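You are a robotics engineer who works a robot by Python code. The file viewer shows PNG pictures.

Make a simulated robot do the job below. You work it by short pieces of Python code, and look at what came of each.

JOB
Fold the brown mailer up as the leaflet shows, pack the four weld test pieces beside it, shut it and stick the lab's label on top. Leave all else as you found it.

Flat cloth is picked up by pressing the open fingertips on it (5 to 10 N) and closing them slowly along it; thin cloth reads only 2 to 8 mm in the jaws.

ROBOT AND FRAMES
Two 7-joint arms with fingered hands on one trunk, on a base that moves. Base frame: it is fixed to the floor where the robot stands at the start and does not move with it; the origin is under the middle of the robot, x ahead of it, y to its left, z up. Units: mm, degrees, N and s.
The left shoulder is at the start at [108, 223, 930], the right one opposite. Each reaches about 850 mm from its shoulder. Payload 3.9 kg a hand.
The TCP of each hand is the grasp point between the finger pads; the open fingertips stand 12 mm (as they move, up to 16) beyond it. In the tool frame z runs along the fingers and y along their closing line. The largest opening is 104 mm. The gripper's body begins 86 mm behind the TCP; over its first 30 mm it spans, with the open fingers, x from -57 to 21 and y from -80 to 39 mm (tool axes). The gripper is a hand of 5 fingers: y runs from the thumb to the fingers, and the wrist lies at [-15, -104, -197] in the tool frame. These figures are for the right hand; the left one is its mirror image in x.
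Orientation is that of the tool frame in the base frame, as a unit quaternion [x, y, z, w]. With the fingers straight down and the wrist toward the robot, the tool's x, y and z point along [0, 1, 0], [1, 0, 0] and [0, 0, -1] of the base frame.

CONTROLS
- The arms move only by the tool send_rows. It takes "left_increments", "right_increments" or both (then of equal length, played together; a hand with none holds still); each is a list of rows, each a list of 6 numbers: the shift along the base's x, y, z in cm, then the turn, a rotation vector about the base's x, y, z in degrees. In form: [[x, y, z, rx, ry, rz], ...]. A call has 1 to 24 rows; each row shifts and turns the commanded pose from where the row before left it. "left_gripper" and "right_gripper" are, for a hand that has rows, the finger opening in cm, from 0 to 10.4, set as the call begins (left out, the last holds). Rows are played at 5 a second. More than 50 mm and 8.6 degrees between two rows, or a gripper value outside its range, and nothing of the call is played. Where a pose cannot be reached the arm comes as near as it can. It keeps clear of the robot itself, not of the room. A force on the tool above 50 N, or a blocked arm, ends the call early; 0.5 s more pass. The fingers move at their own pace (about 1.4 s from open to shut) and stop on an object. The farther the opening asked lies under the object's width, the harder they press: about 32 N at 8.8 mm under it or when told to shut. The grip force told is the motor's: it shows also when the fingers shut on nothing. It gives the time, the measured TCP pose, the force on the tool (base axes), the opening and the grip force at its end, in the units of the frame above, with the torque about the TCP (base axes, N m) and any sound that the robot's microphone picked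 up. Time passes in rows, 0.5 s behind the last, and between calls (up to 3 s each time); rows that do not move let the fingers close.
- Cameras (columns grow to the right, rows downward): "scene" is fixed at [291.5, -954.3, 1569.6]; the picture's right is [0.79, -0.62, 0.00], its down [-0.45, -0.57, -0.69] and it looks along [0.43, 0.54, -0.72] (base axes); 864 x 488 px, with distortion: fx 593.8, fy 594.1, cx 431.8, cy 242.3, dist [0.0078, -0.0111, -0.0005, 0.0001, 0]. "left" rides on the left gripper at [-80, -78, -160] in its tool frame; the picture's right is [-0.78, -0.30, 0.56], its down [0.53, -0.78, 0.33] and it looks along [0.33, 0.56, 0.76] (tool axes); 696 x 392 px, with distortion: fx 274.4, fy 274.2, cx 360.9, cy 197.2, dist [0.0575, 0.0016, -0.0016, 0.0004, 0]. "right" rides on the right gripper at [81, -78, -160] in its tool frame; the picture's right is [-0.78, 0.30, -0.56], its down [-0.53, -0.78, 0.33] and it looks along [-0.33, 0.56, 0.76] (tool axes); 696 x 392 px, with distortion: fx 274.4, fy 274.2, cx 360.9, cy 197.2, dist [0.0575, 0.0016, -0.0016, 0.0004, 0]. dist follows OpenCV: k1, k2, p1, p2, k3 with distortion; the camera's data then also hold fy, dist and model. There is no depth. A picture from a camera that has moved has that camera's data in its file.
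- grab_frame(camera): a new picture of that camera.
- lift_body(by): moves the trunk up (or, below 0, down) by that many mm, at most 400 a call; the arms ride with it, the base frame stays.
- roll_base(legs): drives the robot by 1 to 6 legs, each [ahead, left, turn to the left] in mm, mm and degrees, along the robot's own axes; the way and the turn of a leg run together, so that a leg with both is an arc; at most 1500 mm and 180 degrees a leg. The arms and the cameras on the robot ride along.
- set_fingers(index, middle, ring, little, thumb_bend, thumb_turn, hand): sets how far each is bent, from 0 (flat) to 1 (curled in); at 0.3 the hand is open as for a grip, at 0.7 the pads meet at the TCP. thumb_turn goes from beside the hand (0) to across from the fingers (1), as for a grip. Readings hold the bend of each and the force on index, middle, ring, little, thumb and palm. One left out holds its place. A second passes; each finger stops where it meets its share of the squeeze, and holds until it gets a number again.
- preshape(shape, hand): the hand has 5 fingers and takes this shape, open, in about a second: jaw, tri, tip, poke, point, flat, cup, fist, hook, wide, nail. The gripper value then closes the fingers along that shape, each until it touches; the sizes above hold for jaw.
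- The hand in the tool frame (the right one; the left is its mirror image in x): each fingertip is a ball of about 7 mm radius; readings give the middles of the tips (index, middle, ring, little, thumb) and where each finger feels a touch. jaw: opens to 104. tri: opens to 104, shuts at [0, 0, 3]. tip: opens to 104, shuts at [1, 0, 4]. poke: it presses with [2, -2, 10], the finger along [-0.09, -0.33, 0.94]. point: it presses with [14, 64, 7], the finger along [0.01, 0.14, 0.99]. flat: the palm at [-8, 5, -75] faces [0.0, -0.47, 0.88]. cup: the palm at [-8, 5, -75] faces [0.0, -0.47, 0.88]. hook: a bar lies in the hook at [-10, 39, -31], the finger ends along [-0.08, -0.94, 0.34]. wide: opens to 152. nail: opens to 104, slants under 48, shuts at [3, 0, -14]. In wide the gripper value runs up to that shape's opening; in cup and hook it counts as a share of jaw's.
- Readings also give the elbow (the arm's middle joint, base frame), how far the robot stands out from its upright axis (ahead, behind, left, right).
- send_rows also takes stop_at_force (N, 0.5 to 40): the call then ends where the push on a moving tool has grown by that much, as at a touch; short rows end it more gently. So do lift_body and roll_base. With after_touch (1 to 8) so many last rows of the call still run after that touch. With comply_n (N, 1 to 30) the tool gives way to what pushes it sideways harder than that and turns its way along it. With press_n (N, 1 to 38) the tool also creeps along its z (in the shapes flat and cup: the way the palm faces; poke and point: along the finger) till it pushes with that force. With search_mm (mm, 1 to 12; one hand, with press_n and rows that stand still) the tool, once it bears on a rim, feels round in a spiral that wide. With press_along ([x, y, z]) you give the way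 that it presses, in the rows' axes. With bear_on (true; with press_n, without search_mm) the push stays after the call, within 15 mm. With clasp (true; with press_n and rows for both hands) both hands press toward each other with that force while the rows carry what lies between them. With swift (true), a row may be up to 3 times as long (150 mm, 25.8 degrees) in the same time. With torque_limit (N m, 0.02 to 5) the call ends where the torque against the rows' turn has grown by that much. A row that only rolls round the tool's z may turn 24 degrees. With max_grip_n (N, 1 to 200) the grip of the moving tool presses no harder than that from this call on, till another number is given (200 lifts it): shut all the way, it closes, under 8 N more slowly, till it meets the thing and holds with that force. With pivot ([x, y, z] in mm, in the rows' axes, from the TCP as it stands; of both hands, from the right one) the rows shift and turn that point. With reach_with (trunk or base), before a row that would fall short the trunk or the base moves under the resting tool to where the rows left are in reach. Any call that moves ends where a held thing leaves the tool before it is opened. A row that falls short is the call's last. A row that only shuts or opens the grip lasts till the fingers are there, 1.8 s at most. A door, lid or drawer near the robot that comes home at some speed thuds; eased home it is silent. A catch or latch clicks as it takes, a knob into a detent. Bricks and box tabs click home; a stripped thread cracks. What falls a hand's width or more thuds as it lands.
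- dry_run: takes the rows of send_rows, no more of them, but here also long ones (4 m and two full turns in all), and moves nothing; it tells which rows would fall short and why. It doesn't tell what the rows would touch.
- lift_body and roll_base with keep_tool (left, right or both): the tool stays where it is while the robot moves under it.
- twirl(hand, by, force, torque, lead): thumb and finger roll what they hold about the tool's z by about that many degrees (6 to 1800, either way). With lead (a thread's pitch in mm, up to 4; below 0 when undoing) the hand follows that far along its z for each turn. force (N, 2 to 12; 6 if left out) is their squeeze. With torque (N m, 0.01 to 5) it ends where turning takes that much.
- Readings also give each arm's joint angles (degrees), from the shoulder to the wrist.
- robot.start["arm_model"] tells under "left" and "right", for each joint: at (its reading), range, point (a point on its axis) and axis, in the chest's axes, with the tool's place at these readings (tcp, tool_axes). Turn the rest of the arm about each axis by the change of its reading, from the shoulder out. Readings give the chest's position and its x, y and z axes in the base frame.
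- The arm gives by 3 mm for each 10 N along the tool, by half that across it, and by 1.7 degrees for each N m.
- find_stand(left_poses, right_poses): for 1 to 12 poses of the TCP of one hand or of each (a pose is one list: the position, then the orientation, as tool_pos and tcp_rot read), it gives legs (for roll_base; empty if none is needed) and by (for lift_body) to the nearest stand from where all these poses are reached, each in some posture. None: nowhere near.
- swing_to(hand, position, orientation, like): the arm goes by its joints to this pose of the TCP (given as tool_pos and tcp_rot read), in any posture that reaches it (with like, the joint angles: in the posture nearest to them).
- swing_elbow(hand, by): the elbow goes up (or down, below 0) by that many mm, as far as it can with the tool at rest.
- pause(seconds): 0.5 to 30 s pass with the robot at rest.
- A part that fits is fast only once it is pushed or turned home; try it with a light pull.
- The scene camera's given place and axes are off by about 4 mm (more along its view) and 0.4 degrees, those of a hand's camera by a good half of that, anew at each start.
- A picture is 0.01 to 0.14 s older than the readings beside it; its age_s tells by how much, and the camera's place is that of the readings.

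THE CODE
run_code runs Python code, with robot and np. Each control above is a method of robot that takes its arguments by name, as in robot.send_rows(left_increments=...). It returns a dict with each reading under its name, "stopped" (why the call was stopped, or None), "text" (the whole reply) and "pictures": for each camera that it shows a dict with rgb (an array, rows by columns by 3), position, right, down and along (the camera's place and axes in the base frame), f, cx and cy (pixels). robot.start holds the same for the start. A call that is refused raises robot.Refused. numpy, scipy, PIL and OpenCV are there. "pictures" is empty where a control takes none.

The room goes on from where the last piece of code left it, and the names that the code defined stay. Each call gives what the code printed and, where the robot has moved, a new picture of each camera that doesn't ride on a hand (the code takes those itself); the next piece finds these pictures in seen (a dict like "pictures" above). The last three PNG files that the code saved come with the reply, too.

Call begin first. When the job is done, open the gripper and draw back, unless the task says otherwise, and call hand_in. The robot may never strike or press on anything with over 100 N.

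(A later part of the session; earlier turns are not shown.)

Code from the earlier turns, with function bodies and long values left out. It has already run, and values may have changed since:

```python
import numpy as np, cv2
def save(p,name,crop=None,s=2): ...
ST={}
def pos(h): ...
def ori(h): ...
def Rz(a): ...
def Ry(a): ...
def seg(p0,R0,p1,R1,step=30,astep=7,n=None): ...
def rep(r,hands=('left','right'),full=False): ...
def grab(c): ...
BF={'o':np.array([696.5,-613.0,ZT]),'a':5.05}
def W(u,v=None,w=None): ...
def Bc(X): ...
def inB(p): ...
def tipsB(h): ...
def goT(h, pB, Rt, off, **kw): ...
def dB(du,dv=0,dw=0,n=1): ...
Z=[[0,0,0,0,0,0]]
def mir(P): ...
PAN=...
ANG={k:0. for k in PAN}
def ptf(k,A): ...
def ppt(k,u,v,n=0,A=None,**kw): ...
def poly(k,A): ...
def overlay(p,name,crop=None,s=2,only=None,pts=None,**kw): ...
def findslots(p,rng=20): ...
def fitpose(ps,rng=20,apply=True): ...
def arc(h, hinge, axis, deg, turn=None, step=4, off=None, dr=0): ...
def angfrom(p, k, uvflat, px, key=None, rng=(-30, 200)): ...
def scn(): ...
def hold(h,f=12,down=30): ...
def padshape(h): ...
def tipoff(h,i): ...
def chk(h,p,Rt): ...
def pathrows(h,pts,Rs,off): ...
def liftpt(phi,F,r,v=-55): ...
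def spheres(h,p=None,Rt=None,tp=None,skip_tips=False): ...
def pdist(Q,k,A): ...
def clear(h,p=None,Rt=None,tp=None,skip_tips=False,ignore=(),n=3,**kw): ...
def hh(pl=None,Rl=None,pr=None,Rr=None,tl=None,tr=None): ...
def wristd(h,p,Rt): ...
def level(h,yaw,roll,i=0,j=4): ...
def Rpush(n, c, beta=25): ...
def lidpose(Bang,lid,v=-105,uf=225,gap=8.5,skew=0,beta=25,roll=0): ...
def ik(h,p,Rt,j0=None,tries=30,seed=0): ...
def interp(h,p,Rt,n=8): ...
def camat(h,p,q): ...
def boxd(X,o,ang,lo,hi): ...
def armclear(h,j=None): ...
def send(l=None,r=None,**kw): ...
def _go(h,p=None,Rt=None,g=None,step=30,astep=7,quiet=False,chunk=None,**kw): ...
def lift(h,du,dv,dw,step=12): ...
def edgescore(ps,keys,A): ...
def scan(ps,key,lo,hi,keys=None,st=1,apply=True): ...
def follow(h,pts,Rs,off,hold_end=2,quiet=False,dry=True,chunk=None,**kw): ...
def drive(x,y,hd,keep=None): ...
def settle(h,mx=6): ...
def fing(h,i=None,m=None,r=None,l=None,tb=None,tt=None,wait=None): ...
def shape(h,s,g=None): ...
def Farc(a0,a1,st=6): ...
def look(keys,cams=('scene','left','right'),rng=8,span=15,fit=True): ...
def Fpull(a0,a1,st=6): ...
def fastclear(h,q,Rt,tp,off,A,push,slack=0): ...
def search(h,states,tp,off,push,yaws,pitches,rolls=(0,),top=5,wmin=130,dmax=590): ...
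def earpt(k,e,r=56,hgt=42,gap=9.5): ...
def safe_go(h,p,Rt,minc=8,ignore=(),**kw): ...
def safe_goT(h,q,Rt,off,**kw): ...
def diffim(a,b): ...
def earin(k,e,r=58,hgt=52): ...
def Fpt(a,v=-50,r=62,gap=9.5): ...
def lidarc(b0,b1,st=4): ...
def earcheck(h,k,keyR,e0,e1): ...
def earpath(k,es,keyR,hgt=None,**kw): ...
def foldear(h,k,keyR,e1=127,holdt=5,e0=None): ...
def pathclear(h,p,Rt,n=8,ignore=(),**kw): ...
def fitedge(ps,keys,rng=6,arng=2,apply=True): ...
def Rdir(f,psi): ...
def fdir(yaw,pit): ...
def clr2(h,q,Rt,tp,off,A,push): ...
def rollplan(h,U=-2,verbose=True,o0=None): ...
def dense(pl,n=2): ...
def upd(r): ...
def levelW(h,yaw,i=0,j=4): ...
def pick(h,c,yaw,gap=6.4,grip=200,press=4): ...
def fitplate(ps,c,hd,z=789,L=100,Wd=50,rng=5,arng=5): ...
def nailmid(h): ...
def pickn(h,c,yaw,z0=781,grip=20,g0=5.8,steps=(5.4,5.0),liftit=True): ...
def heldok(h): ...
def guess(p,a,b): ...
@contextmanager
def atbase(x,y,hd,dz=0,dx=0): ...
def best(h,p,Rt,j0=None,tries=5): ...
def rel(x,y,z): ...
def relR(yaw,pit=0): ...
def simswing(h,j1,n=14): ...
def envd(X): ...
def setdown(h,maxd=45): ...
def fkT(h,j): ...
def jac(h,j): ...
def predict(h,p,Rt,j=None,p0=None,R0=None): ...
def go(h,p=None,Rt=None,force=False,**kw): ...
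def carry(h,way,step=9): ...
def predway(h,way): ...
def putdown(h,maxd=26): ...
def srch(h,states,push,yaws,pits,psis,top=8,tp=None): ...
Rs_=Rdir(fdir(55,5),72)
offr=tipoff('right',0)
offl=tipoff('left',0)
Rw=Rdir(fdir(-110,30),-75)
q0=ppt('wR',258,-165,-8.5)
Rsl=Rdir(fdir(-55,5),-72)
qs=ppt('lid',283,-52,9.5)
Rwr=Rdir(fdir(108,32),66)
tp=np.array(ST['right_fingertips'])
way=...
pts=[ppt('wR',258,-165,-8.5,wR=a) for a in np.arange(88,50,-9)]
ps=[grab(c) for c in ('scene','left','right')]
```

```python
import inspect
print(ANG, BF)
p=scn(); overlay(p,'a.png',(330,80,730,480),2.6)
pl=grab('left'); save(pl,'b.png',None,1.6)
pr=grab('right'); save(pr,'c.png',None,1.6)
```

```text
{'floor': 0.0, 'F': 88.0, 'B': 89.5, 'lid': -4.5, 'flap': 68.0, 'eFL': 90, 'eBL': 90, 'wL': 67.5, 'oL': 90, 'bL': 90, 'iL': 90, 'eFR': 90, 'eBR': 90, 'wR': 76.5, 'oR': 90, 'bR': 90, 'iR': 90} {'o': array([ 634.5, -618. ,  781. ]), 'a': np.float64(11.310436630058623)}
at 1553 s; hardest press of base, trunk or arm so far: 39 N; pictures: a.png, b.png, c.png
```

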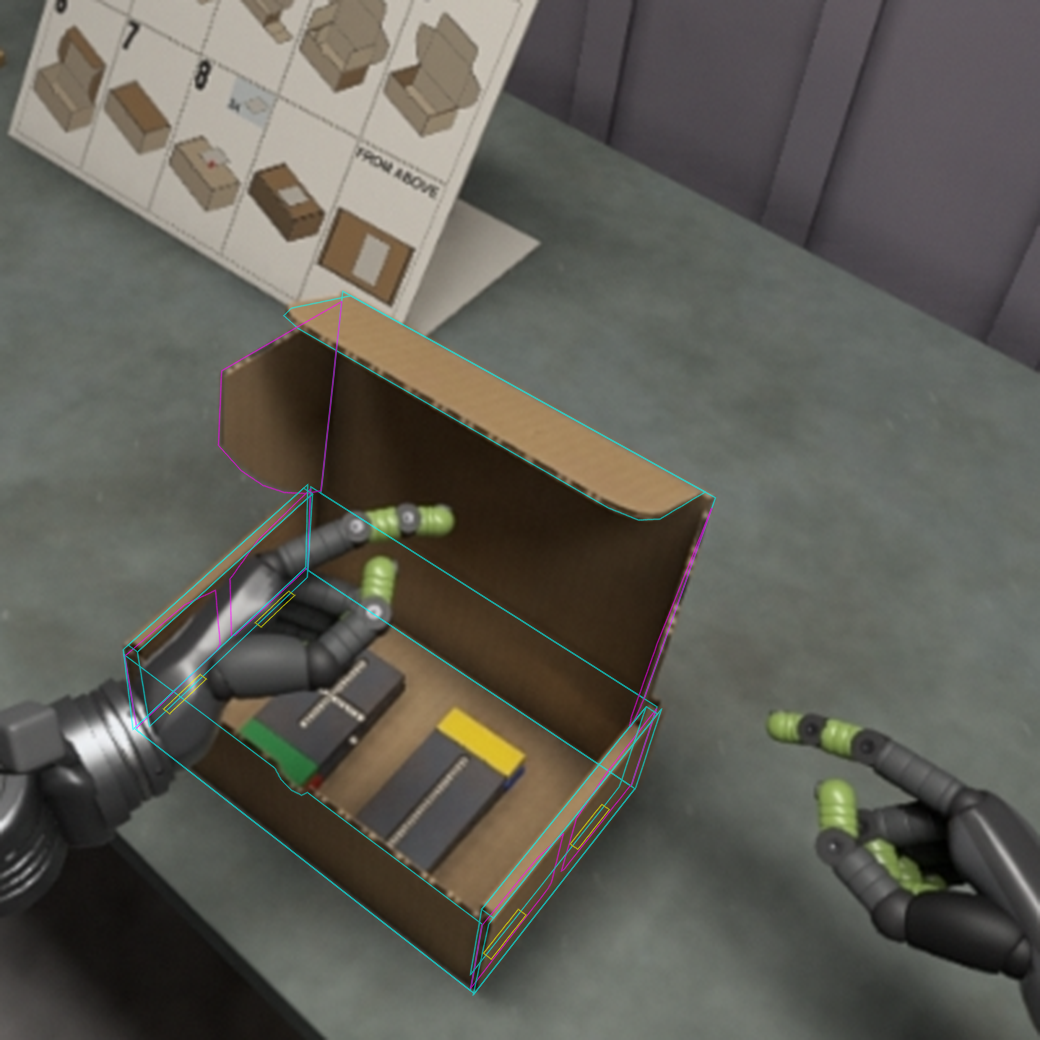

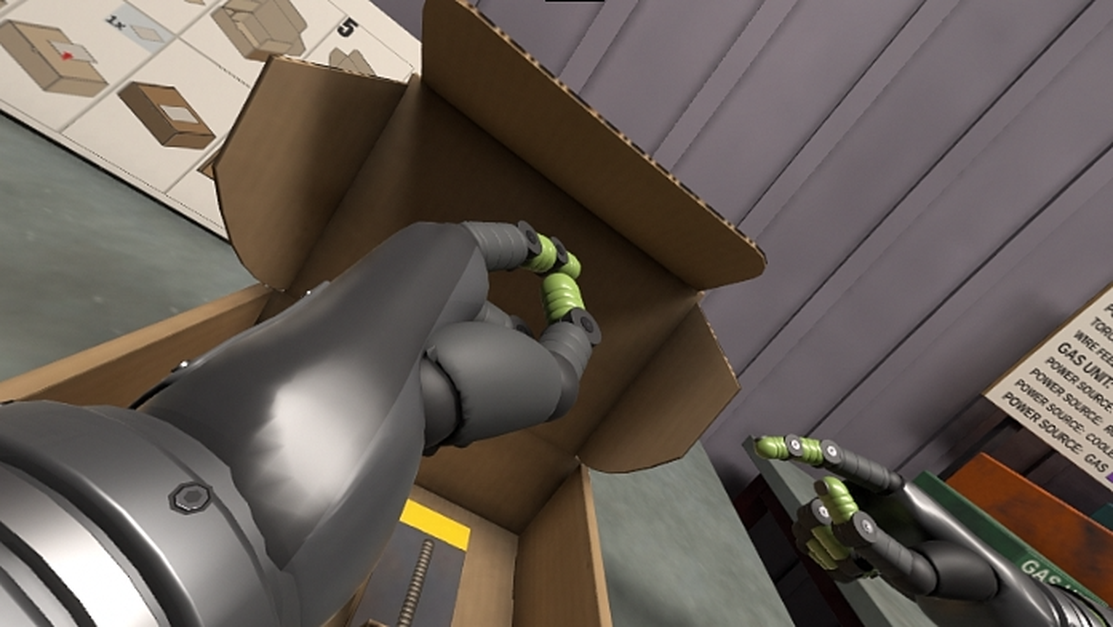

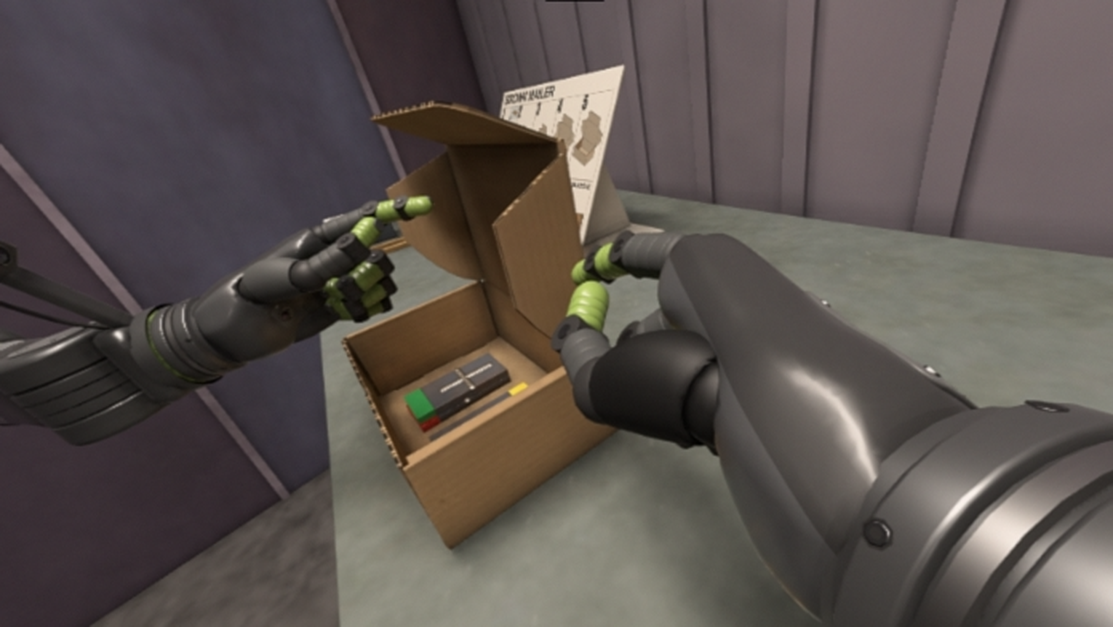

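```python
print(clear('right'),clear('left'))
fing('right',tb=0.85)
print(clear('right'), tipsB('right').round())
```

```text
[(56, 'wR', 'tip'), (85, 'lid', 'tip'), (105, 'flap', 'tip')] [(42, 'F', 'palm'), (54, 'flap', 'tip'), (65, 'lid', 'tip')]
right bend [0.29, 1.0, 1.0, 1.0, 0.92, 0.88] tips [[14.3, 63.6, 1.0], [-9.9, -7.0, -57.2], [-25.3, -9.8, -62.5], [-37.2, -8.8, -66.9], [18.2, 18.0, -12.1]]
[(57, 'wR', 'tip'), (85, 'lid', 'tip'), (105, 'flap', 'tip')] [[  40. -190.  180.]
 [  12. -280.  168.]
 [  19. -291.  158.]
 [  27. -298.  151.]
 [   5. -222.  175.]]
at 1556 s; hardest press of base, trunk or arm so far: 39 N; pictures: scene
```

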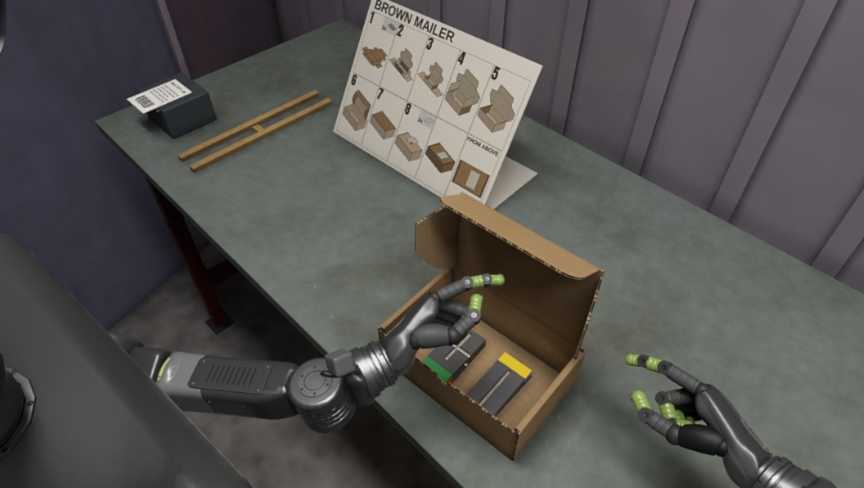

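```python
fing('left',tb=0.85)
upd(robot.pause(seconds=0.5)); print(ST['right_fingertips'],ST['left_fingertips'])
HG=np.array([79.,0,82.5])
def lidR(al): return Ry(-al)   # B-frame rotation of the lid from upright
def lidpt(al,l,d,v): return HG+lidR(al).apply([-d,v,l])
print(lidpt(30,100,0,0), ppt('lid',260,0,0,lid=30))
def corner(h,R25,al,lt=100,wing=92,back=8.5):
    # R25: world orientation at alpha=25; returns TCP pos, orientation, d_thumb, v_index
    sg=1 if h=='left' else -1; tp=np.array(ST[h+'_fingertips']); Ba=Rz(BF['a'])
    Rl=lidR(25).inv()*Ba.inv()*R25; relv=Rl.apply(tp[0]-tp[4])  # lid frame (x=-d, y=v, z=l)
    dt=relv[0]-back; vt=sg*(112.5+8.5+dt*np.cos(np.radians(wing))); vi=vt+relv[1]
    Rt=Ba*lidR(al)*Rl; q=lidpt(al,lt,dt,vt)
    return W(q)-Rt.apply(tp[4]),Rt,dt,vi,lt+relv[2]
def evalc(h,R25,lt=100,als=(-4,10,25,40,55)):
    c=(999,); wd=[]
    for al in als:
        p,Rt,dt,vi,li=corner(h,R25,al,lt); A=dict(ANG,lid=al,wL=92,wR=92)
        X,rad,nm=spheres(h,p,Rt,None,True); Q=Bc(X)
        for k in PAN:
            d=pdist(Q,k,A)-rad
            if k=='lid': d=np.where(np.arange(len(d))==3,d+10,d)
            i=d.argmin(); c=min(c,(round(float(d[i])),k,nm[i],al))
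        for k,v in envd(X).items():
            d=v-rad-(15 if k!='table' else 0); i=d.argmin(); c=min(c,(round(float(d[i])),k,nm[i],al))
        wd.append(wristd(h,p,Rt))
    return c,wd,round(dt),round(vi),round(li)
for h,sg in(('right',1),('left',-1)):
    out=[]
    for yaw in range(80,126,5):
        for pit in (0,10,20,30,40):
            for psi in (45,55,65,75,85):
                R25=Rdir(fdir(sg*yaw,pit),sg*psi); p,Rt,dt,vi,li=corner(h,R25,25)
                if not(90<abs(vi)<100 and dt>26): continue
                c,wd,dt,vi,li=evalc(h,R25); out.append((min(c[0],10)-max(0,max(wd)-570)*.2+dt*.1,(sg*yaw,pit,sg*psi),c,wd,dt,vi,li))
    out.sort(key=lambda x:-x[0])
    for o in out[:14]: print(h,o[1:])
```

```text
left bend [0.29, 1.0, 1.0, 1.0, 0.9, 0.88] tips [[-13.8, 63.7, -0.1], [9.3, -6.8, -57.8], [25.4, -9.9, -62.5], [37.9, -10.4, -66.5], [-18.0, 18.0, -12.0]]
[[14.3, 63.6, 1.0], [-9.9, -7.0, -57.2], [-25.3, -9.8, -62.5], [-37.2, -8.8, -66.9], [18.2, 18.0, -12.1]] [[-13.8, 63.7, -0.1], [9.3, -6.8, -57.8], [25.4, -9.9, -62.5], [37.9, -10.4, -66.5], [-18.0, 18.0, -12.0]]
[ 29.    0.  169.1] [ 30.5   0.  169.5]
right ((105, 30, 65), (0, 'wR', 'mid', -4), [532, 510, 496, 495, 507], 28, -90, 91)
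right ((105, 40, 75), (0, 'wR', 'mid', -4), [520, 483, 456, 446, 454], 26, -94, 81)
right ((100, 40, 65), (-1, 'wR', 'mid', -4), [514, 481, 460, 454, 466], 28, -93, 87)
right ((105, 30, 75), (-1, 'wR', 'mid', -4), [518, 492, 475, 473, 487], 28, -94, 84)
right ((110, 20, 75), (-1, 'wR', 'mid', -4), [538, 520, 511, 513, 526], 27, -91, 87)
right ((105, 30, 85), (-1, 'wR', 'mid', -4), [509, 477, 456, 452, 465], 26, -97, 77)
right ((90, 40, 45), (-2, 'wR', 'mid', -4), [509, 484, 469, 470, 487], 29, -91, 98)
right ((95, 40, 55), (-2, 'wR', 'mid', -4), [510, 482, 464, 463, 477], 29, -92, 93)
right ((100, 10, 85), (-2, 'wR', 'mid', -4), [485, 474, 477, 494, 523], 29, -99, 80)
right ((100, 20, 85), (-2, 'wR', 'mid', -4), [487, 466, 458, 467, 492], 29, -100, 78)
right ((100, 30, 55), (-2, 'wR', 'mid', -4), [528, 510, 501, 504, 519], 29, -91, 97)
right ((105, 20, 55), (-2, 'wR', 'mid', -4), [546, 538, 537, 544, 559], 29, -90, 102)
right ((105, 20, 65), (-2, 'wR', 'mid', -4), [529, 517, 515, 522, 540], 29, -92, 94)
right ((100, 40, 75), (-2, 'wR', 'mid', -4), [500, 463, 439, 433, 447], 28, -97, 80)
left ((-105, 40, -65), (2, 'wL', 'mid', -4), [532, 500, 475, 465, 471], 27, 90, 88)
left ((-105, 30, -65), (1, 'wL', 'mid', -4), [530, 508, 494, 493, 505], 28, 91, 91)
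left ((-105, 30, -85), (1, 'wL', 'mid', -4), [507, 475, 454, 450, 464], 27, 98, 77)
left ((-105, 40, -75), (1, 'wL', 'mid', -4), [518, 481, 454, 444, 452], 27, 95, 82)
left ((-110, 20, -75), (1, 'wL', 'mid', -4), [535, 518, 509, 511, 524], 27, 92, 87)
left ((-105, 40, -85), (1, 'wL', 'mid', -4), [508, 466, 435, 422, 431], 26, 100, 75)
left ((-100, 40, -65), (0, 'wL', 'mid', -4), [511, 479, 457, 452, 464], 29, 94, 87)
left ((-100, 40, -75), (0, 'wL', 'mid', -4), [498, 461, 436, 431, 445], 29, 98, 81)
left ((-105, 30, -75), (0, 'wL', 'mid', -4), [516, 489, 473, 471, 485], 28, 95, 84)
left ((-105, 20, -85), (0, 'wL', 'mid', -4), [506, 484, 473, 477, 496], 27, 97, 79)
left ((-110, 10, -85), (0, 'wL', 'mid', -4), [525, 512, 508, 516, 533], 26, 93, 81)
left ((-95, 20, -65), (-1, 'wL', 'mid', -4), [485, 475, 479, 497, 526], 34, 100, 92)
left ((-100, 20, -75), (-1, 'wL', 'mid', -4), [493, 477, 475, 487, 511], 31, 98, 85)
left ((-90, 40, -45), (-1, 'wL', 'mid', -4), [507, 482, 467, 468, 485], 30, 92, 99)
at 1558 s; hardest press of base, trunk or arm so far: 39 N; pictures: scene
```

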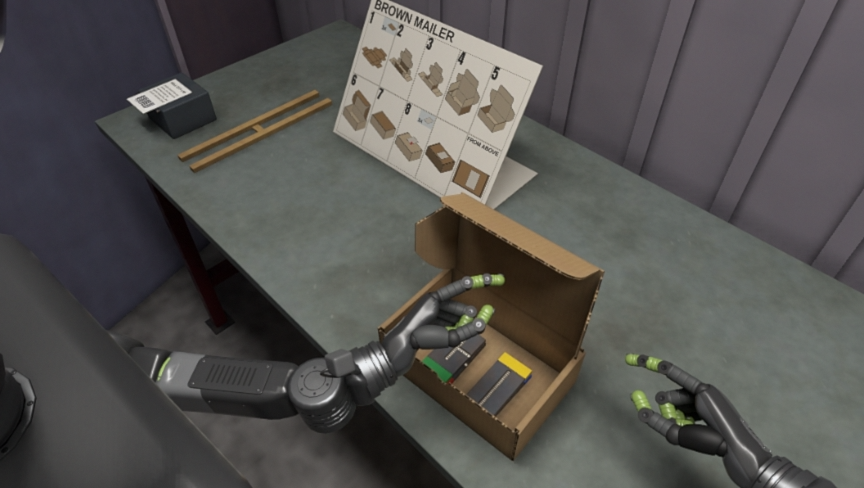

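```python
fing('left',tb=0.77); fing('right',tb=0.77)
res={}
def evalc(h,R25,lt=100,als=(-4,10,25,40,55),back=10):
    c=(999,); wd=[]
    for al in als:
        p,Rt,dt,vi,li=corner(h,R25,al,lt,back=back); A=dict(ANG,lid=al,wL=92,wR=92)
        X,rad,nm=spheres(h,p,Rt,None,True); Q=Bc(X)
        for k in PAN:
            d=pdist(Q,k,A)-rad
            if k in('lid','wL','wR'): d=np.where(np.arange(len(d))==3,d+10,d)
            i=d.argmin(); c=min(c,(round(float(d[i])),k,nm[i],al))
        for k,v in envd(X).items():
            d=v-rad-(15 if k!='table' else 0); i=d.argmin(); c=min(c,(round(float(d[i])),k,nm[i],al))
        wd.append(wristd(h,p,Rt))
    return c,wd,round(dt),round(vi),round(li)
for h,sg in(('right',1),('left',-1)):
    out=[]
    for yaw in range(90,126,5):
        for pit in (10,20,30,40):
            for psi in (45,55,65,75,85):
                R25=Rdir(fdir(sg*yaw,pit),sg*psi); p,Rt,dt,vi,li=corner(h,R25,25,back=10)
                if not(88<abs(vi)<100 and dt>26): continue
                c,wd,dt,vi,li=evalc(h,R25); out.append((min(c[0],10)-max(0,max(wd)-570)*.2+dt*.1,(sg*yaw,pit,sg*psi),c,wd,dt,vi,li))
    out.sort(key=lambda x:-x[0]); res[h]=out
    for o in out[:12]: print(h,o[1:])
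```

```text
left bend [0.29, 1.0, 1.0, 1.0, 0.83, 0.88] tips [[-13.8, 63.7, -0.1], [9.3, -6.8, -57.8], [25.4, -9.9, -62.5], [37.9, -10.4, -66.5], [-18.3, 6.2, -4.1]]
right bend [0.29, 1.0, 1.0, 1.0, 0.84, 0.88] tips [[14.3, 63.6, 1.0], [-9.9, -7.0, -57.2], [-25.3, -9.8, -62.5], [-37.2, -8.8, -66.9], [17.6, 6.1, -5.6]]
right ((105, 20, 85), (10, 'lid', 'mid', -4), [510, 489, 478, 482, 500], 39, -98, 77)
right ((110, 20, 75), (10, 'lid', 'mid', -4), [539, 522, 512, 514, 526], 39, -91, 87)
right ((105, 30, 85), (10, 'lid', 'mid', -4), [511, 479, 458, 454, 467], 38, -98, 76)
right ((105, 40, 85), (10, 'lid', 'mid', -4), [511, 470, 438, 425, 434], 38, -99, 75)
right ((110, 20, 85), (10, 'lid', 'mid', -4), [531, 509, 495, 495, 506], 37, -94, 78)
right ((110, 30, 85), (11, 'lid', 'mid', -4), [531, 499, 476, 467, 473], 36, -94, 76)
right ((110, 40, 85), (10, 'lid', 'pip', -4), [531, 489, 456, 438, 440], 36, -94, 75)
right ((115, 10, 85), (10, 'lid', 'pip', -4), [551, 538, 531, 534, 545], 35, -89, 80)
right ((115, 20, 85), (10, 'lid', 'pip', -4), [552, 529, 513, 508, 513], 34, -89, 79)
right ((115, 30, 85), (10, 'lid', 'pip', -4), [552, 520, 494, 480, 480], 34, -90, 77)
right ((100, 20, 75), (9, 'lid', 'mid', -4), [497, 481, 478, 489, 513], 42, -100, 85)
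right ((100, 30, 75), (9, 'lid', 'mid', -4), [499, 472, 458, 461, 480], 41, -98, 84)
left ((-100, 20, -65), (11, 'lid', 'mid', -4), [507, 496, 496, 508, 531], 44, 100, 94)
left ((-95, 20, -45), (10, 'lid', 'mid', -4), [521, 516, 520, 534, 556], 43, 99, 113)
left ((-95, 40, -65), (10, 'lid', 'mid', -4), [492, 459, 438, 437, 455], 43, 99, 90)
left ((-100, 20, -55), (10, 'lid', 'mid', -4), [523, 515, 516, 527, 548], 43, 97, 104)
left ((-100, 30, -65), (10, 'lid', 'mid', -4), [509, 487, 476, 479, 496], 43, 97, 93)
left ((-105, 20, -65), (10, 'lid', 'mid', -4), [528, 516, 513, 520, 537], 42, 95, 95)
left ((-105, 20, -75), (11, 'lid', 'mid', -4), [516, 500, 494, 500, 518], 42, 98, 85)
left ((-100, 30, -55), (10, 'lid', 'mid', -4), [526, 506, 496, 499, 513], 41, 93, 102)
left ((-100, 40, -65), (10, 'lid', 'pip', -4), [512, 479, 456, 450, 461], 41, 94, 90)
left ((-105, 20, -55), (10, 'lid', 'mid', -4), [544, 535, 533, 539, 554], 41, 93, 105)
left ((-105, 30, -65), (11, 'lid', 'mid', -4), [531, 508, 493, 492, 503], 41, 92, 93)
left ((-105, 30, -75), (11, 'lid', 'mid', -4), [518, 491, 474, 472, 485], 41, 96, 84)
at 1562 s; hardest press of base, trunk or arm so far: 39 N; pictures: scene
```

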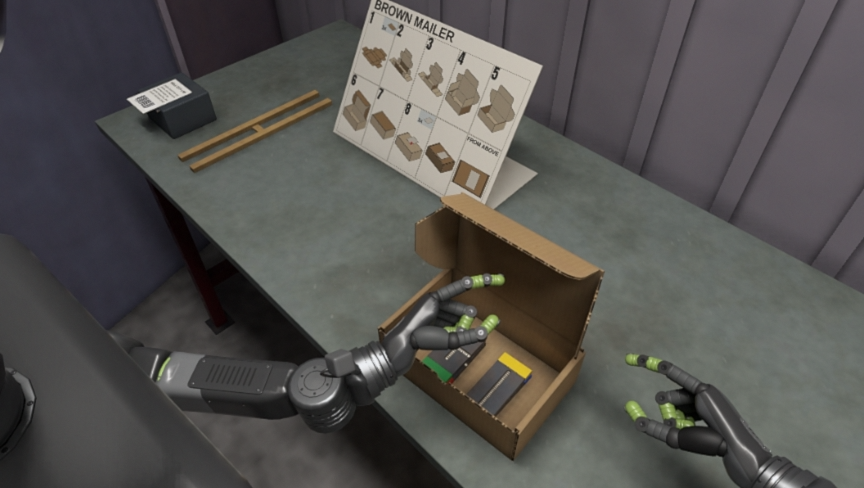

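```python
R25={'left':Rdir(fdir(-105,25),-67),'right':Rdir(fdir(105,25),67)}
Ba=Rz(BF['a'])
def cpose(h,al,wing=92,back=10,out=0,lt=103):
    p,Rt,dt,vi,li=corner(h,R25[h],al,lt,wing,back); sg=1 if h=='left' else -1
    return p+Ba.apply([0,sg*out,0]),Rt
for h in R25: print(h,evalc(h,R25[h],103))
tl=tipoff('left',0)
R0l=cpose('left',-4)[1]
wl=[(W([-60,40,215])-ori('left').apply(tl),ori('left')),(W([-60,150,215])-Rdir(fdir(-80,15),-80).apply(tl),Rdir(fdir(-80,15),-80)),(W([-20,200,205])-R0l.apply(tl),R0l),cpose('left',-4,back=18,out=75)]
predway('left',wl+[cpose('left',a) for a in(-4,15,35,55,65)])
print()
wr=[cpose('right',-4,back=18,out=75)]
predway('right',wr+[cpose('right',a) for a in(-4,15,35,55,65)])
```

```text
left ((10, 'lid', 'mid', -4), [526, 506, 497, 499, 514], 42, 94, 95)
right ((9, 'lid', 'mid', -4), [527, 508, 498, 500, 515], 40, -92, 96)
(29, 4) (122, 'table') [ -2.  33. -57. 125. 100.  43. -17.] [ 123. -323.  931.] 332
(21, 4) (179, 'table') [ -5.  75. -38. 132.  91.  15.  32.] [ 103. -175. 1116.] 308
(2, 7) (207, 'table') [ 57.  78. -81.  99. -28.  48. 170.] [ 169. -158. 1170.] 454
(-1, 7) (185, 'table') [ 63.  55. -81.  71. -31.  55. 173.] [ 285. -194. 1123.] 554
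(-8, 7) (186, 'table') [ 64.  52. -84.  81. -35.  43. 180.] [ 299. -202. 1120.] 526
(-5, 7) (162, 'table') [ 52.  58. -76.  92. -34.  31. 159.] [ 254. -191. 1099.] 502
(18, 7) (117, 'table') [ 30.  57. -57.  96. -27.  26. 126.] [ 208. -201. 1055.] 497
(52, 7) (57, 'table') [ 11.  48. -38.  91. -23.  33.  95.] [ 167. -240.  995.] 514
(64, 4) (25, 'table') [  6.  42. -31.  86. -23.  41.  82.] [ 158. -267.  968.] 529

(20, 7) (122, 'neigh') [  72.   51. -100.   65.   -3.   58.  152.] [  496. -1119.  1141.] 556
(18, 7) (147, 'machines') [  72.   49. -100.   76.   -3.   45.  154.] [  504. -1107.  1138.] 527
(23, 7) (143, 'table') [ 61.  54. -90.  84.  -1.  39. 130.] [  474. -1131.  1113.] 503
(48, 7) (104, 'table') [ 47.  54. -78.  86.   2.  40. 102.] [  445. -1140.  1076.] 498
(68, 6) (54, 'table') [ 35.  51. -68.  81.   3.  47.  76.] [  422. -1131.  1037.] 515
(63, 6) (27, 'table') [ 31.  47. -64.  76.   2.  52.  65.] [  416. -1119.  1018.] 530
at 1562 s; hardest press of base, trunk or arm so far: 39 N; pictures: none, as the robot has not moved
```

```python
def cp2(h,al,wing=92,back=10,out=0,lt=None,aR=None,info=False):
    sg=1 if h=='left' else -1; tp=np.array(ST[h+'_fingertips'])
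    aR=18+(al+4)*22/59 if aR is None else aR
    Rt=Ba*lidR(aR-25)*Ba.inv()*R25[h]; relv=(lidR(al).inv()*Ba.inv()*Rt).apply(tp[0]-tp[4])
    lt=(100-relv[2]*0.35) if lt is None else lt
    dt=relv[0]-back; vt=sg*(112.5+8.5+dt*np.cos(np.radians(wing))); q=lidpt(al,lt,dt,vt+sg*out)
    p=W(q)-Rt.apply(tp[4])
    if info: print(h,al,'thumb l,d',round(lt),round(dt),'B',q.round(),'index l,v',round(lt+relv[2]),round(vt+relv[1]),clear(h,p,Rt,skip_tips=True,lid=al,wL=wing,wR=wing))
    return p,Rt
for h in R25:
    for a in(-4,15,35,55): cp2(h,a,info=True)
R0l=cp2('left',-4)[1]
wl=[(W([-60,40,215])-ori('left').apply(tl),ori('left')),(W([-60,150,215])-Rdir(fdir(-80,15),-75).apply(tl),Rdir(fdir(-80,15),-75)),(W([-20,200,205])-R0l.apply(tl),R0l),cp2('left',-4,back=18,out=75)]
predway('left',wl+[cp2('left',a) for a in(-4,15,35,55)])
print()
wr=[cp2('right',-4,back=18,out=75)]
predway('right',wr+[cp2('right',a) for a in(-4,15,35,55)])
```

```text
left -4 thumb l,d 96 41 B [ 45. 120. 181.] index l,v 108 94 [(-2, 'lid', 'mid'), (-1, 'wL', 'mid'), (33, 'flap', 'mid')]
left 15 thumb l,d 99 42 B [ 13. 120. 168.] index l,v 101 94 [(-1, 'lid', 'mid'), (0, 'wL', 'mid'), (40, 'flap', 'mid')]
left 35 thumb l,d 103 41 B [-14. 120. 144.] index l,v 94 94 [(1, 'lid', 'mid'), (1, 'wL', 'mid'), (39, 'bL', 'pip')]
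left 55 thumb l,d 107 38 B [-31. 120. 113.] index l,v 87 95 [(2, 'lid', 'mid'), (3, 'wL', 'mid'), (22, 'bL', 'pip')]
right -4 thumb l,d 96 39 B [  46. -120.  181.] index l,v 108 -92 [(-3, 'lid', 'mid'), (-2, 'wR', 'mid'), (34, 'flap', 'mid')]
right 15 thumb l,d 99 41 B [  14. -120.  168.] index l,v 101 -92 [(-2, 'lid', 'mid'), (-1, 'wR', 'mid'), (40, 'flap', 'pip')]
right 35 thumb l,d 103 40 B [ -13. -120.  144.] index l,v 94 -92 [(-1, 'lid', 'mid'), (0, 'wR', 'mid'), (39, 'bR', 'pip')]
right 55 thumb l,d 107 37 B [ -30. -120.  114.] index l,v 87 -92 [(0, 'lid', 'mid'), (1, 'wR', 'mid'), (21, 'bR', 'pip')]
(29, 4) (122, 'table') [ -2.  33. -57. 125. 100.  43. -17.] [ 123. -323.  931.] 332
(23, 4) (177, 'table') [  0.  75. -45. 129.  76.  19.  42.] [ 110. -173. 1118.] 322
(29, 4) (177, 'table') [ 48.  76. -77.  98. -14.  45. 136.] [ 169. -160. 1154.] 460
(27, 7) (165, 'table') [ 58.  55. -78.  72. -21.  51. 145.] [ 280. -197. 1109.] 554
(23, 7) (165, 'table') [ 59.  52. -81.  81. -24.  39. 149.] [ 293. -205. 1103.] 525
(27, 7) (151, 'table') [ 51.  56. -76.  89. -22.  34. 138.] [ 262. -197. 1093.] 504
(38, 7) (123, 'table') [ 41.  57. -69.  92. -20.  31. 124.] [ 235. -197. 1073.] 496
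(53, 7) (87, 'table') [ 31.  55. -62.  91. -17.  32. 110.] [ 215. -207. 1047.] 504

(44, 7) (121, 'neigh') [ 65.  52. -92.  66.   1.  56. 128.] [  486. -1122.  1120.] 556
(44, 7) (145, 'neigh') [ 64.  49. -91.  76.   1.  43. 128.] [  492. -1111.  1114.] 527
(48, 7) (132, 'table') [ 58.  53. -87.  83.   2.  40. 116.] [  471. -1130.  1102.] 506
(60, 7) (104, 'table') [ 50.  54. -82.  85.   4.  40. 103.] [  451. -1139.  1083.] 498
(67, 3) (70, 'table') [ 42.  53. -78.  84.   5.  43.  91.] [  436. -1137.  1060.] 505
at 1562 s; hardest press of base, trunk or arm so far: 39 N; pictures: none, as the robot has not moved
```

```python
for p_,R_ in wl:
    safe_go('left',p_,R_); print(ST['left_joint angles'],ST['left_elbow'],armclear('left'))
safe_go('right',*wr[0]); print(ST['right_joint angles'],ST['right_elbow'],armclear('right'))
rep(ST)
p=scn(); pl=grab('left'); pr=grab('right')
for k,lo,hi in(('lid',-12,6),('flap',55,85),('wL',55,90),('wR',55,90)): scan([p,pl,pr],k,lo,hi,['lid','flap'] if k=='lid' else None)
print(fitedge([p,pl,pr],['F','oL','oR','bL','bR','lid'],rng=3,arng=1,apply=False))
overlay(p,'a.png',(330,80,730,480),2.6); overlay(pl,'b.png',None,1.6); overlay(pr,'c.png',None,1.6)
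```

```text
[-2.6, 33.0, -56.4, 124.3, 99.3, 42.3, -16.5] [122.0, -323.0, 931.5] [(172, 'table'), (530, 'leaflet')]
[3.3, 74.7, -50.2, 126.2, 70.2, 23.7, 47.4] [115.8, -175.2, 1115.4] [(184, 'table'), (496, 'leaflet')]
[45.8, 73.1, -75.3, 94.8, -4.2, 48.5, 126.0] [182.7, -165.7, 1138.0] [(160, 'table'), (374, 'leaflet')]
[56.4, 51.2, -76.6, 66.1, -11.0, 56.1, 134.5] [295.1, -208.1, 1096.1] [(147, 'table'), (257, 'leaflet')]
[64.0, 52.4, -90.9, 65.7, 0.5, 56.0, 127.5] [486.7, -1126.6, 1120.9] [(132, 'neigh'), (136, 'machines')]
t=1574 stopped=None
  left pos [ 648.7 -414.5  944.1] F [ 0.   0.3 -0.2] gap 42.3 gf 0.1 ff [0.1, 0.0, 0.0, 0.0, 0.0, 0.0]
  right pos [ 725.  -802.7  940.9] F [-0.1  0.3  0.2] gap 42.6 gf 0.0 ff [0.1, 0.0, 0.0, 0.0, 0.0, 0.0]
  TEXT: right joints allow a turn about the tool's z of: [50.0, -40.0] | hardest press of base, trunk or arm so far: 39 N | stops so far: 4
lid -5.0 score 0.61 next 0.22
flap 69.0 score 0.80 next 0.55
wL 68.0 score 0.54 next 0.43
wR 77.0 score 0.65 next 0.58
fitedge [1.8 0.6 0.9] score 0.58 from 0.57
[1.8 0.6 0.9]
at 1574 s; hardest press of base, trunk or arm so far: 39 N; pictures: scene, a.png, b.png, c.png
```

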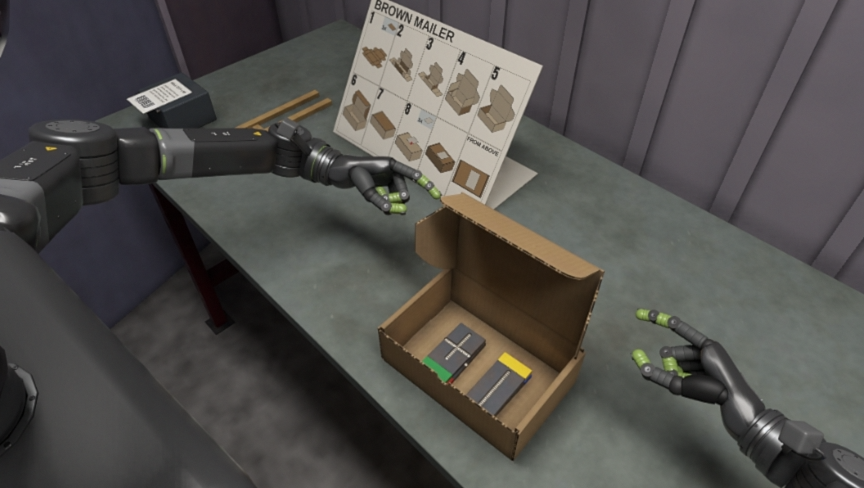

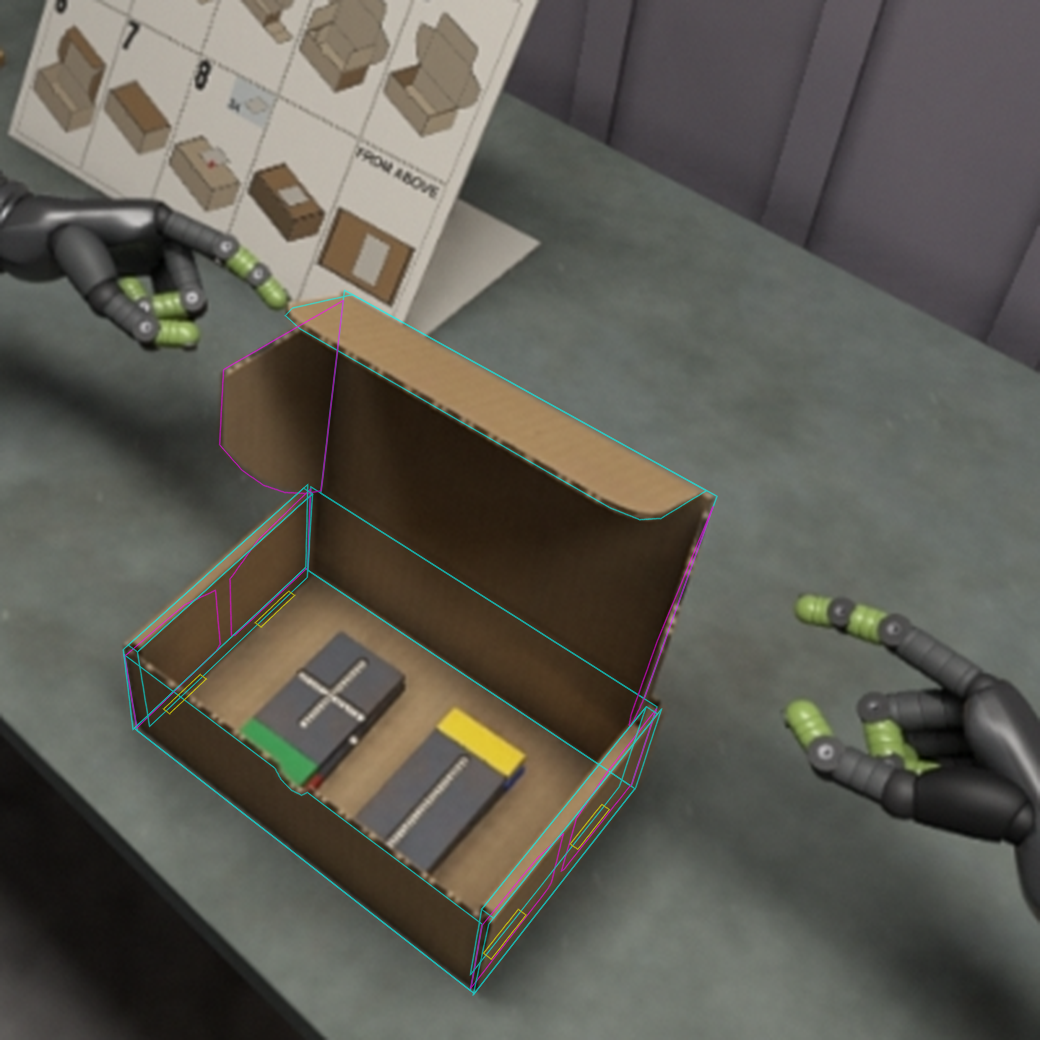

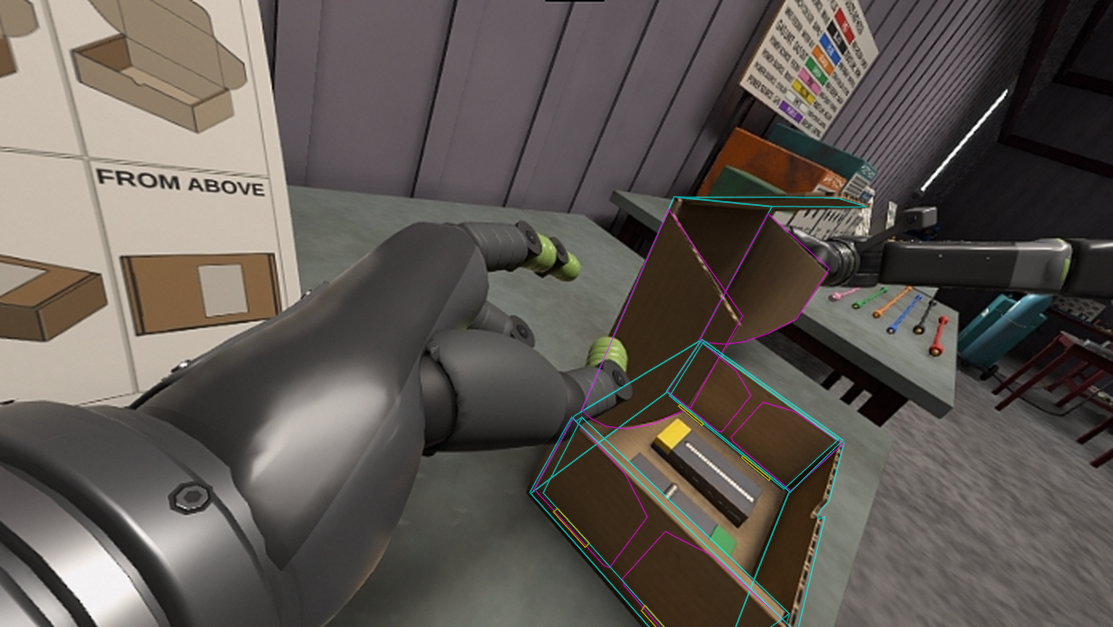

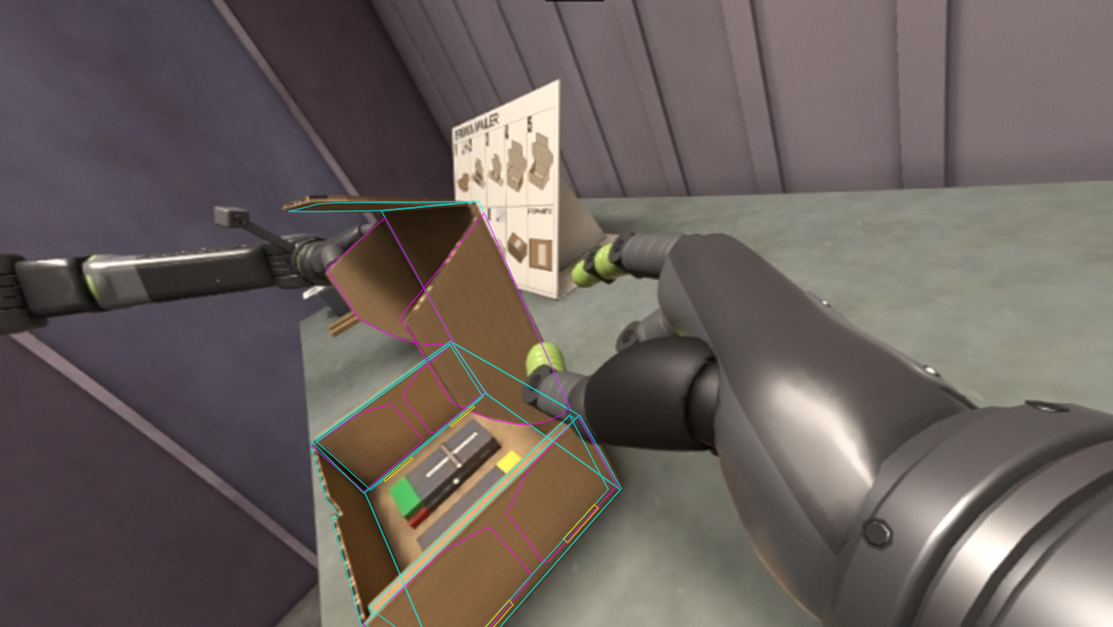

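```python
pLeaf=pl
def both(wayl,wayr,step=10,astep=3,hold=2,**kw):
    L=[];Rr=[]; pl_,Rl_=pos('left'),ori('left'); pr_,Rr_=pos('right'),ori('right')
    for (a,A_),(b,B_) in zip(wayl,wayr):
        n=max(len(seg(pl_,Rl_,a,A_,step,astep)),len(seg(pr_,Rr_,b,B_,step,astep)))
        L+=seg(pl_,Rl_,a,A_,n=n); Rr+=seg(pr_,Rr_,b,B_,n=n); pl_,Rl_,pr_,Rr_=a,A_,b,B_
    L+=Z*hold; Rr+=Z*hold
    for i in range(0,len(L),12):
        r=send(l=L[i:i+12],r=Rr[i:i+12],quiet=True,**kw)
        if r['stopped'] or 'out of reach' in r['text']: break
    st2(); 
    if r['stopped'] or 'out of reach' in r['text']: rep(r)
    return r
def st2():
    for h in('left','right'):
        t=tipsB(h); print(h,'idx',t[0].round(),'thumb',t[4].round(),'F_B',Ba.inv().apply(ST[h+'_force']).round(1),'ff',ST[h+'_finger forces'],'j',np.round(ST[h+'_joint angles']),armclear(h)[0])
both([cp2('left',-4,back=18,out=25)],[cp2('right',-4,back=18,out=25)],step=15)
both([cp2('left',-4,back=18,out=8)],[cp2('right',-4,back=18,out=8)],step=4)
both([cp2('left',-4,back=18,wing=93)],[cp2('right',-4,back=18,wing=93)],step=3)
p=scn(); pl=grab('left'); pr=grab('right')
for k,lo,hi in(('lid',-12,6),('wL',70,105),('wR',70,105)): scan([p,pl,pr],k,lo,hi,['lid','flap'] if k=='lid' else None)
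overlay(p,'a.png',(330,80,730,480),2.6); overlay(pl,'b.png',None,1.6); overlay(pr,'c.png',None,1.6)
```

```text
left idx [106. 121. 187.] thumb [ 55. 146. 178.] F_B [ 0.3  0.3 -0.3] ff [0.0, 0.0, 0.1, 0.0, 0.0, 0.1] j [ 56.  49. -77.  71. -12.  49. 135.] (143, 'table')
right idx [ 106. -116.  188.] thumb [  56. -144.  179.] F_B [-0.6 -0.2  0. ] ff [0.0, 0.0, 0.0, 0.1, 0.0, 0.0] j [ 64.  49. -91.  70.   0.  49. 128.] (145, 'table')
left idx [103. 105. 189.] thumb [ 47. 135. 177.] F_B [-1.2  0.7 -0.1] ff [0.0, 0.1, 0.0, 0.1, 0.4, 0.0] j [ 56.  48. -78.  73. -12.  46. 135.] (145, 'table')
right idx [ 105. -101.  189.] thumb [  71. -131.  187.] F_B [-1.  1.  0.] ff [0.1, 0.0, 0.0, 0.1, 0.0, 0.1] j [ 64.  48. -91.  72.   0.  46. 128.] (146, 'table')
left idx [105.  88. 191.] thumb [ 50. 120. 182.] F_B [ 0.3  1.4 -0.3] ff [0.0, 0.0, 0.0, 0.0, 2.0, 0.1] j [ 57.  47. -78.  74. -12.  44. 136.] (146, 'table')
right idx [104. -90. 184.] thumb [  44. -120.  172.] F_B [-0.1 -1.9  0.2] ff [0.0, 0.0, 0.1, 0.0, 1.3, 0.0] j [ 64.  48. -90.  72.   0.  45. 128.] (142, 'table')
lid -3.0 score 0.56 next 0.26
wL 98.0 score 0.52 next 0.42
wR 96.0 score 0.62 next 0.54
at 1579 s; hardest press of base, trunk or arm so far: 39 N; pictures: scene, a.png, b.png, c.png
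```

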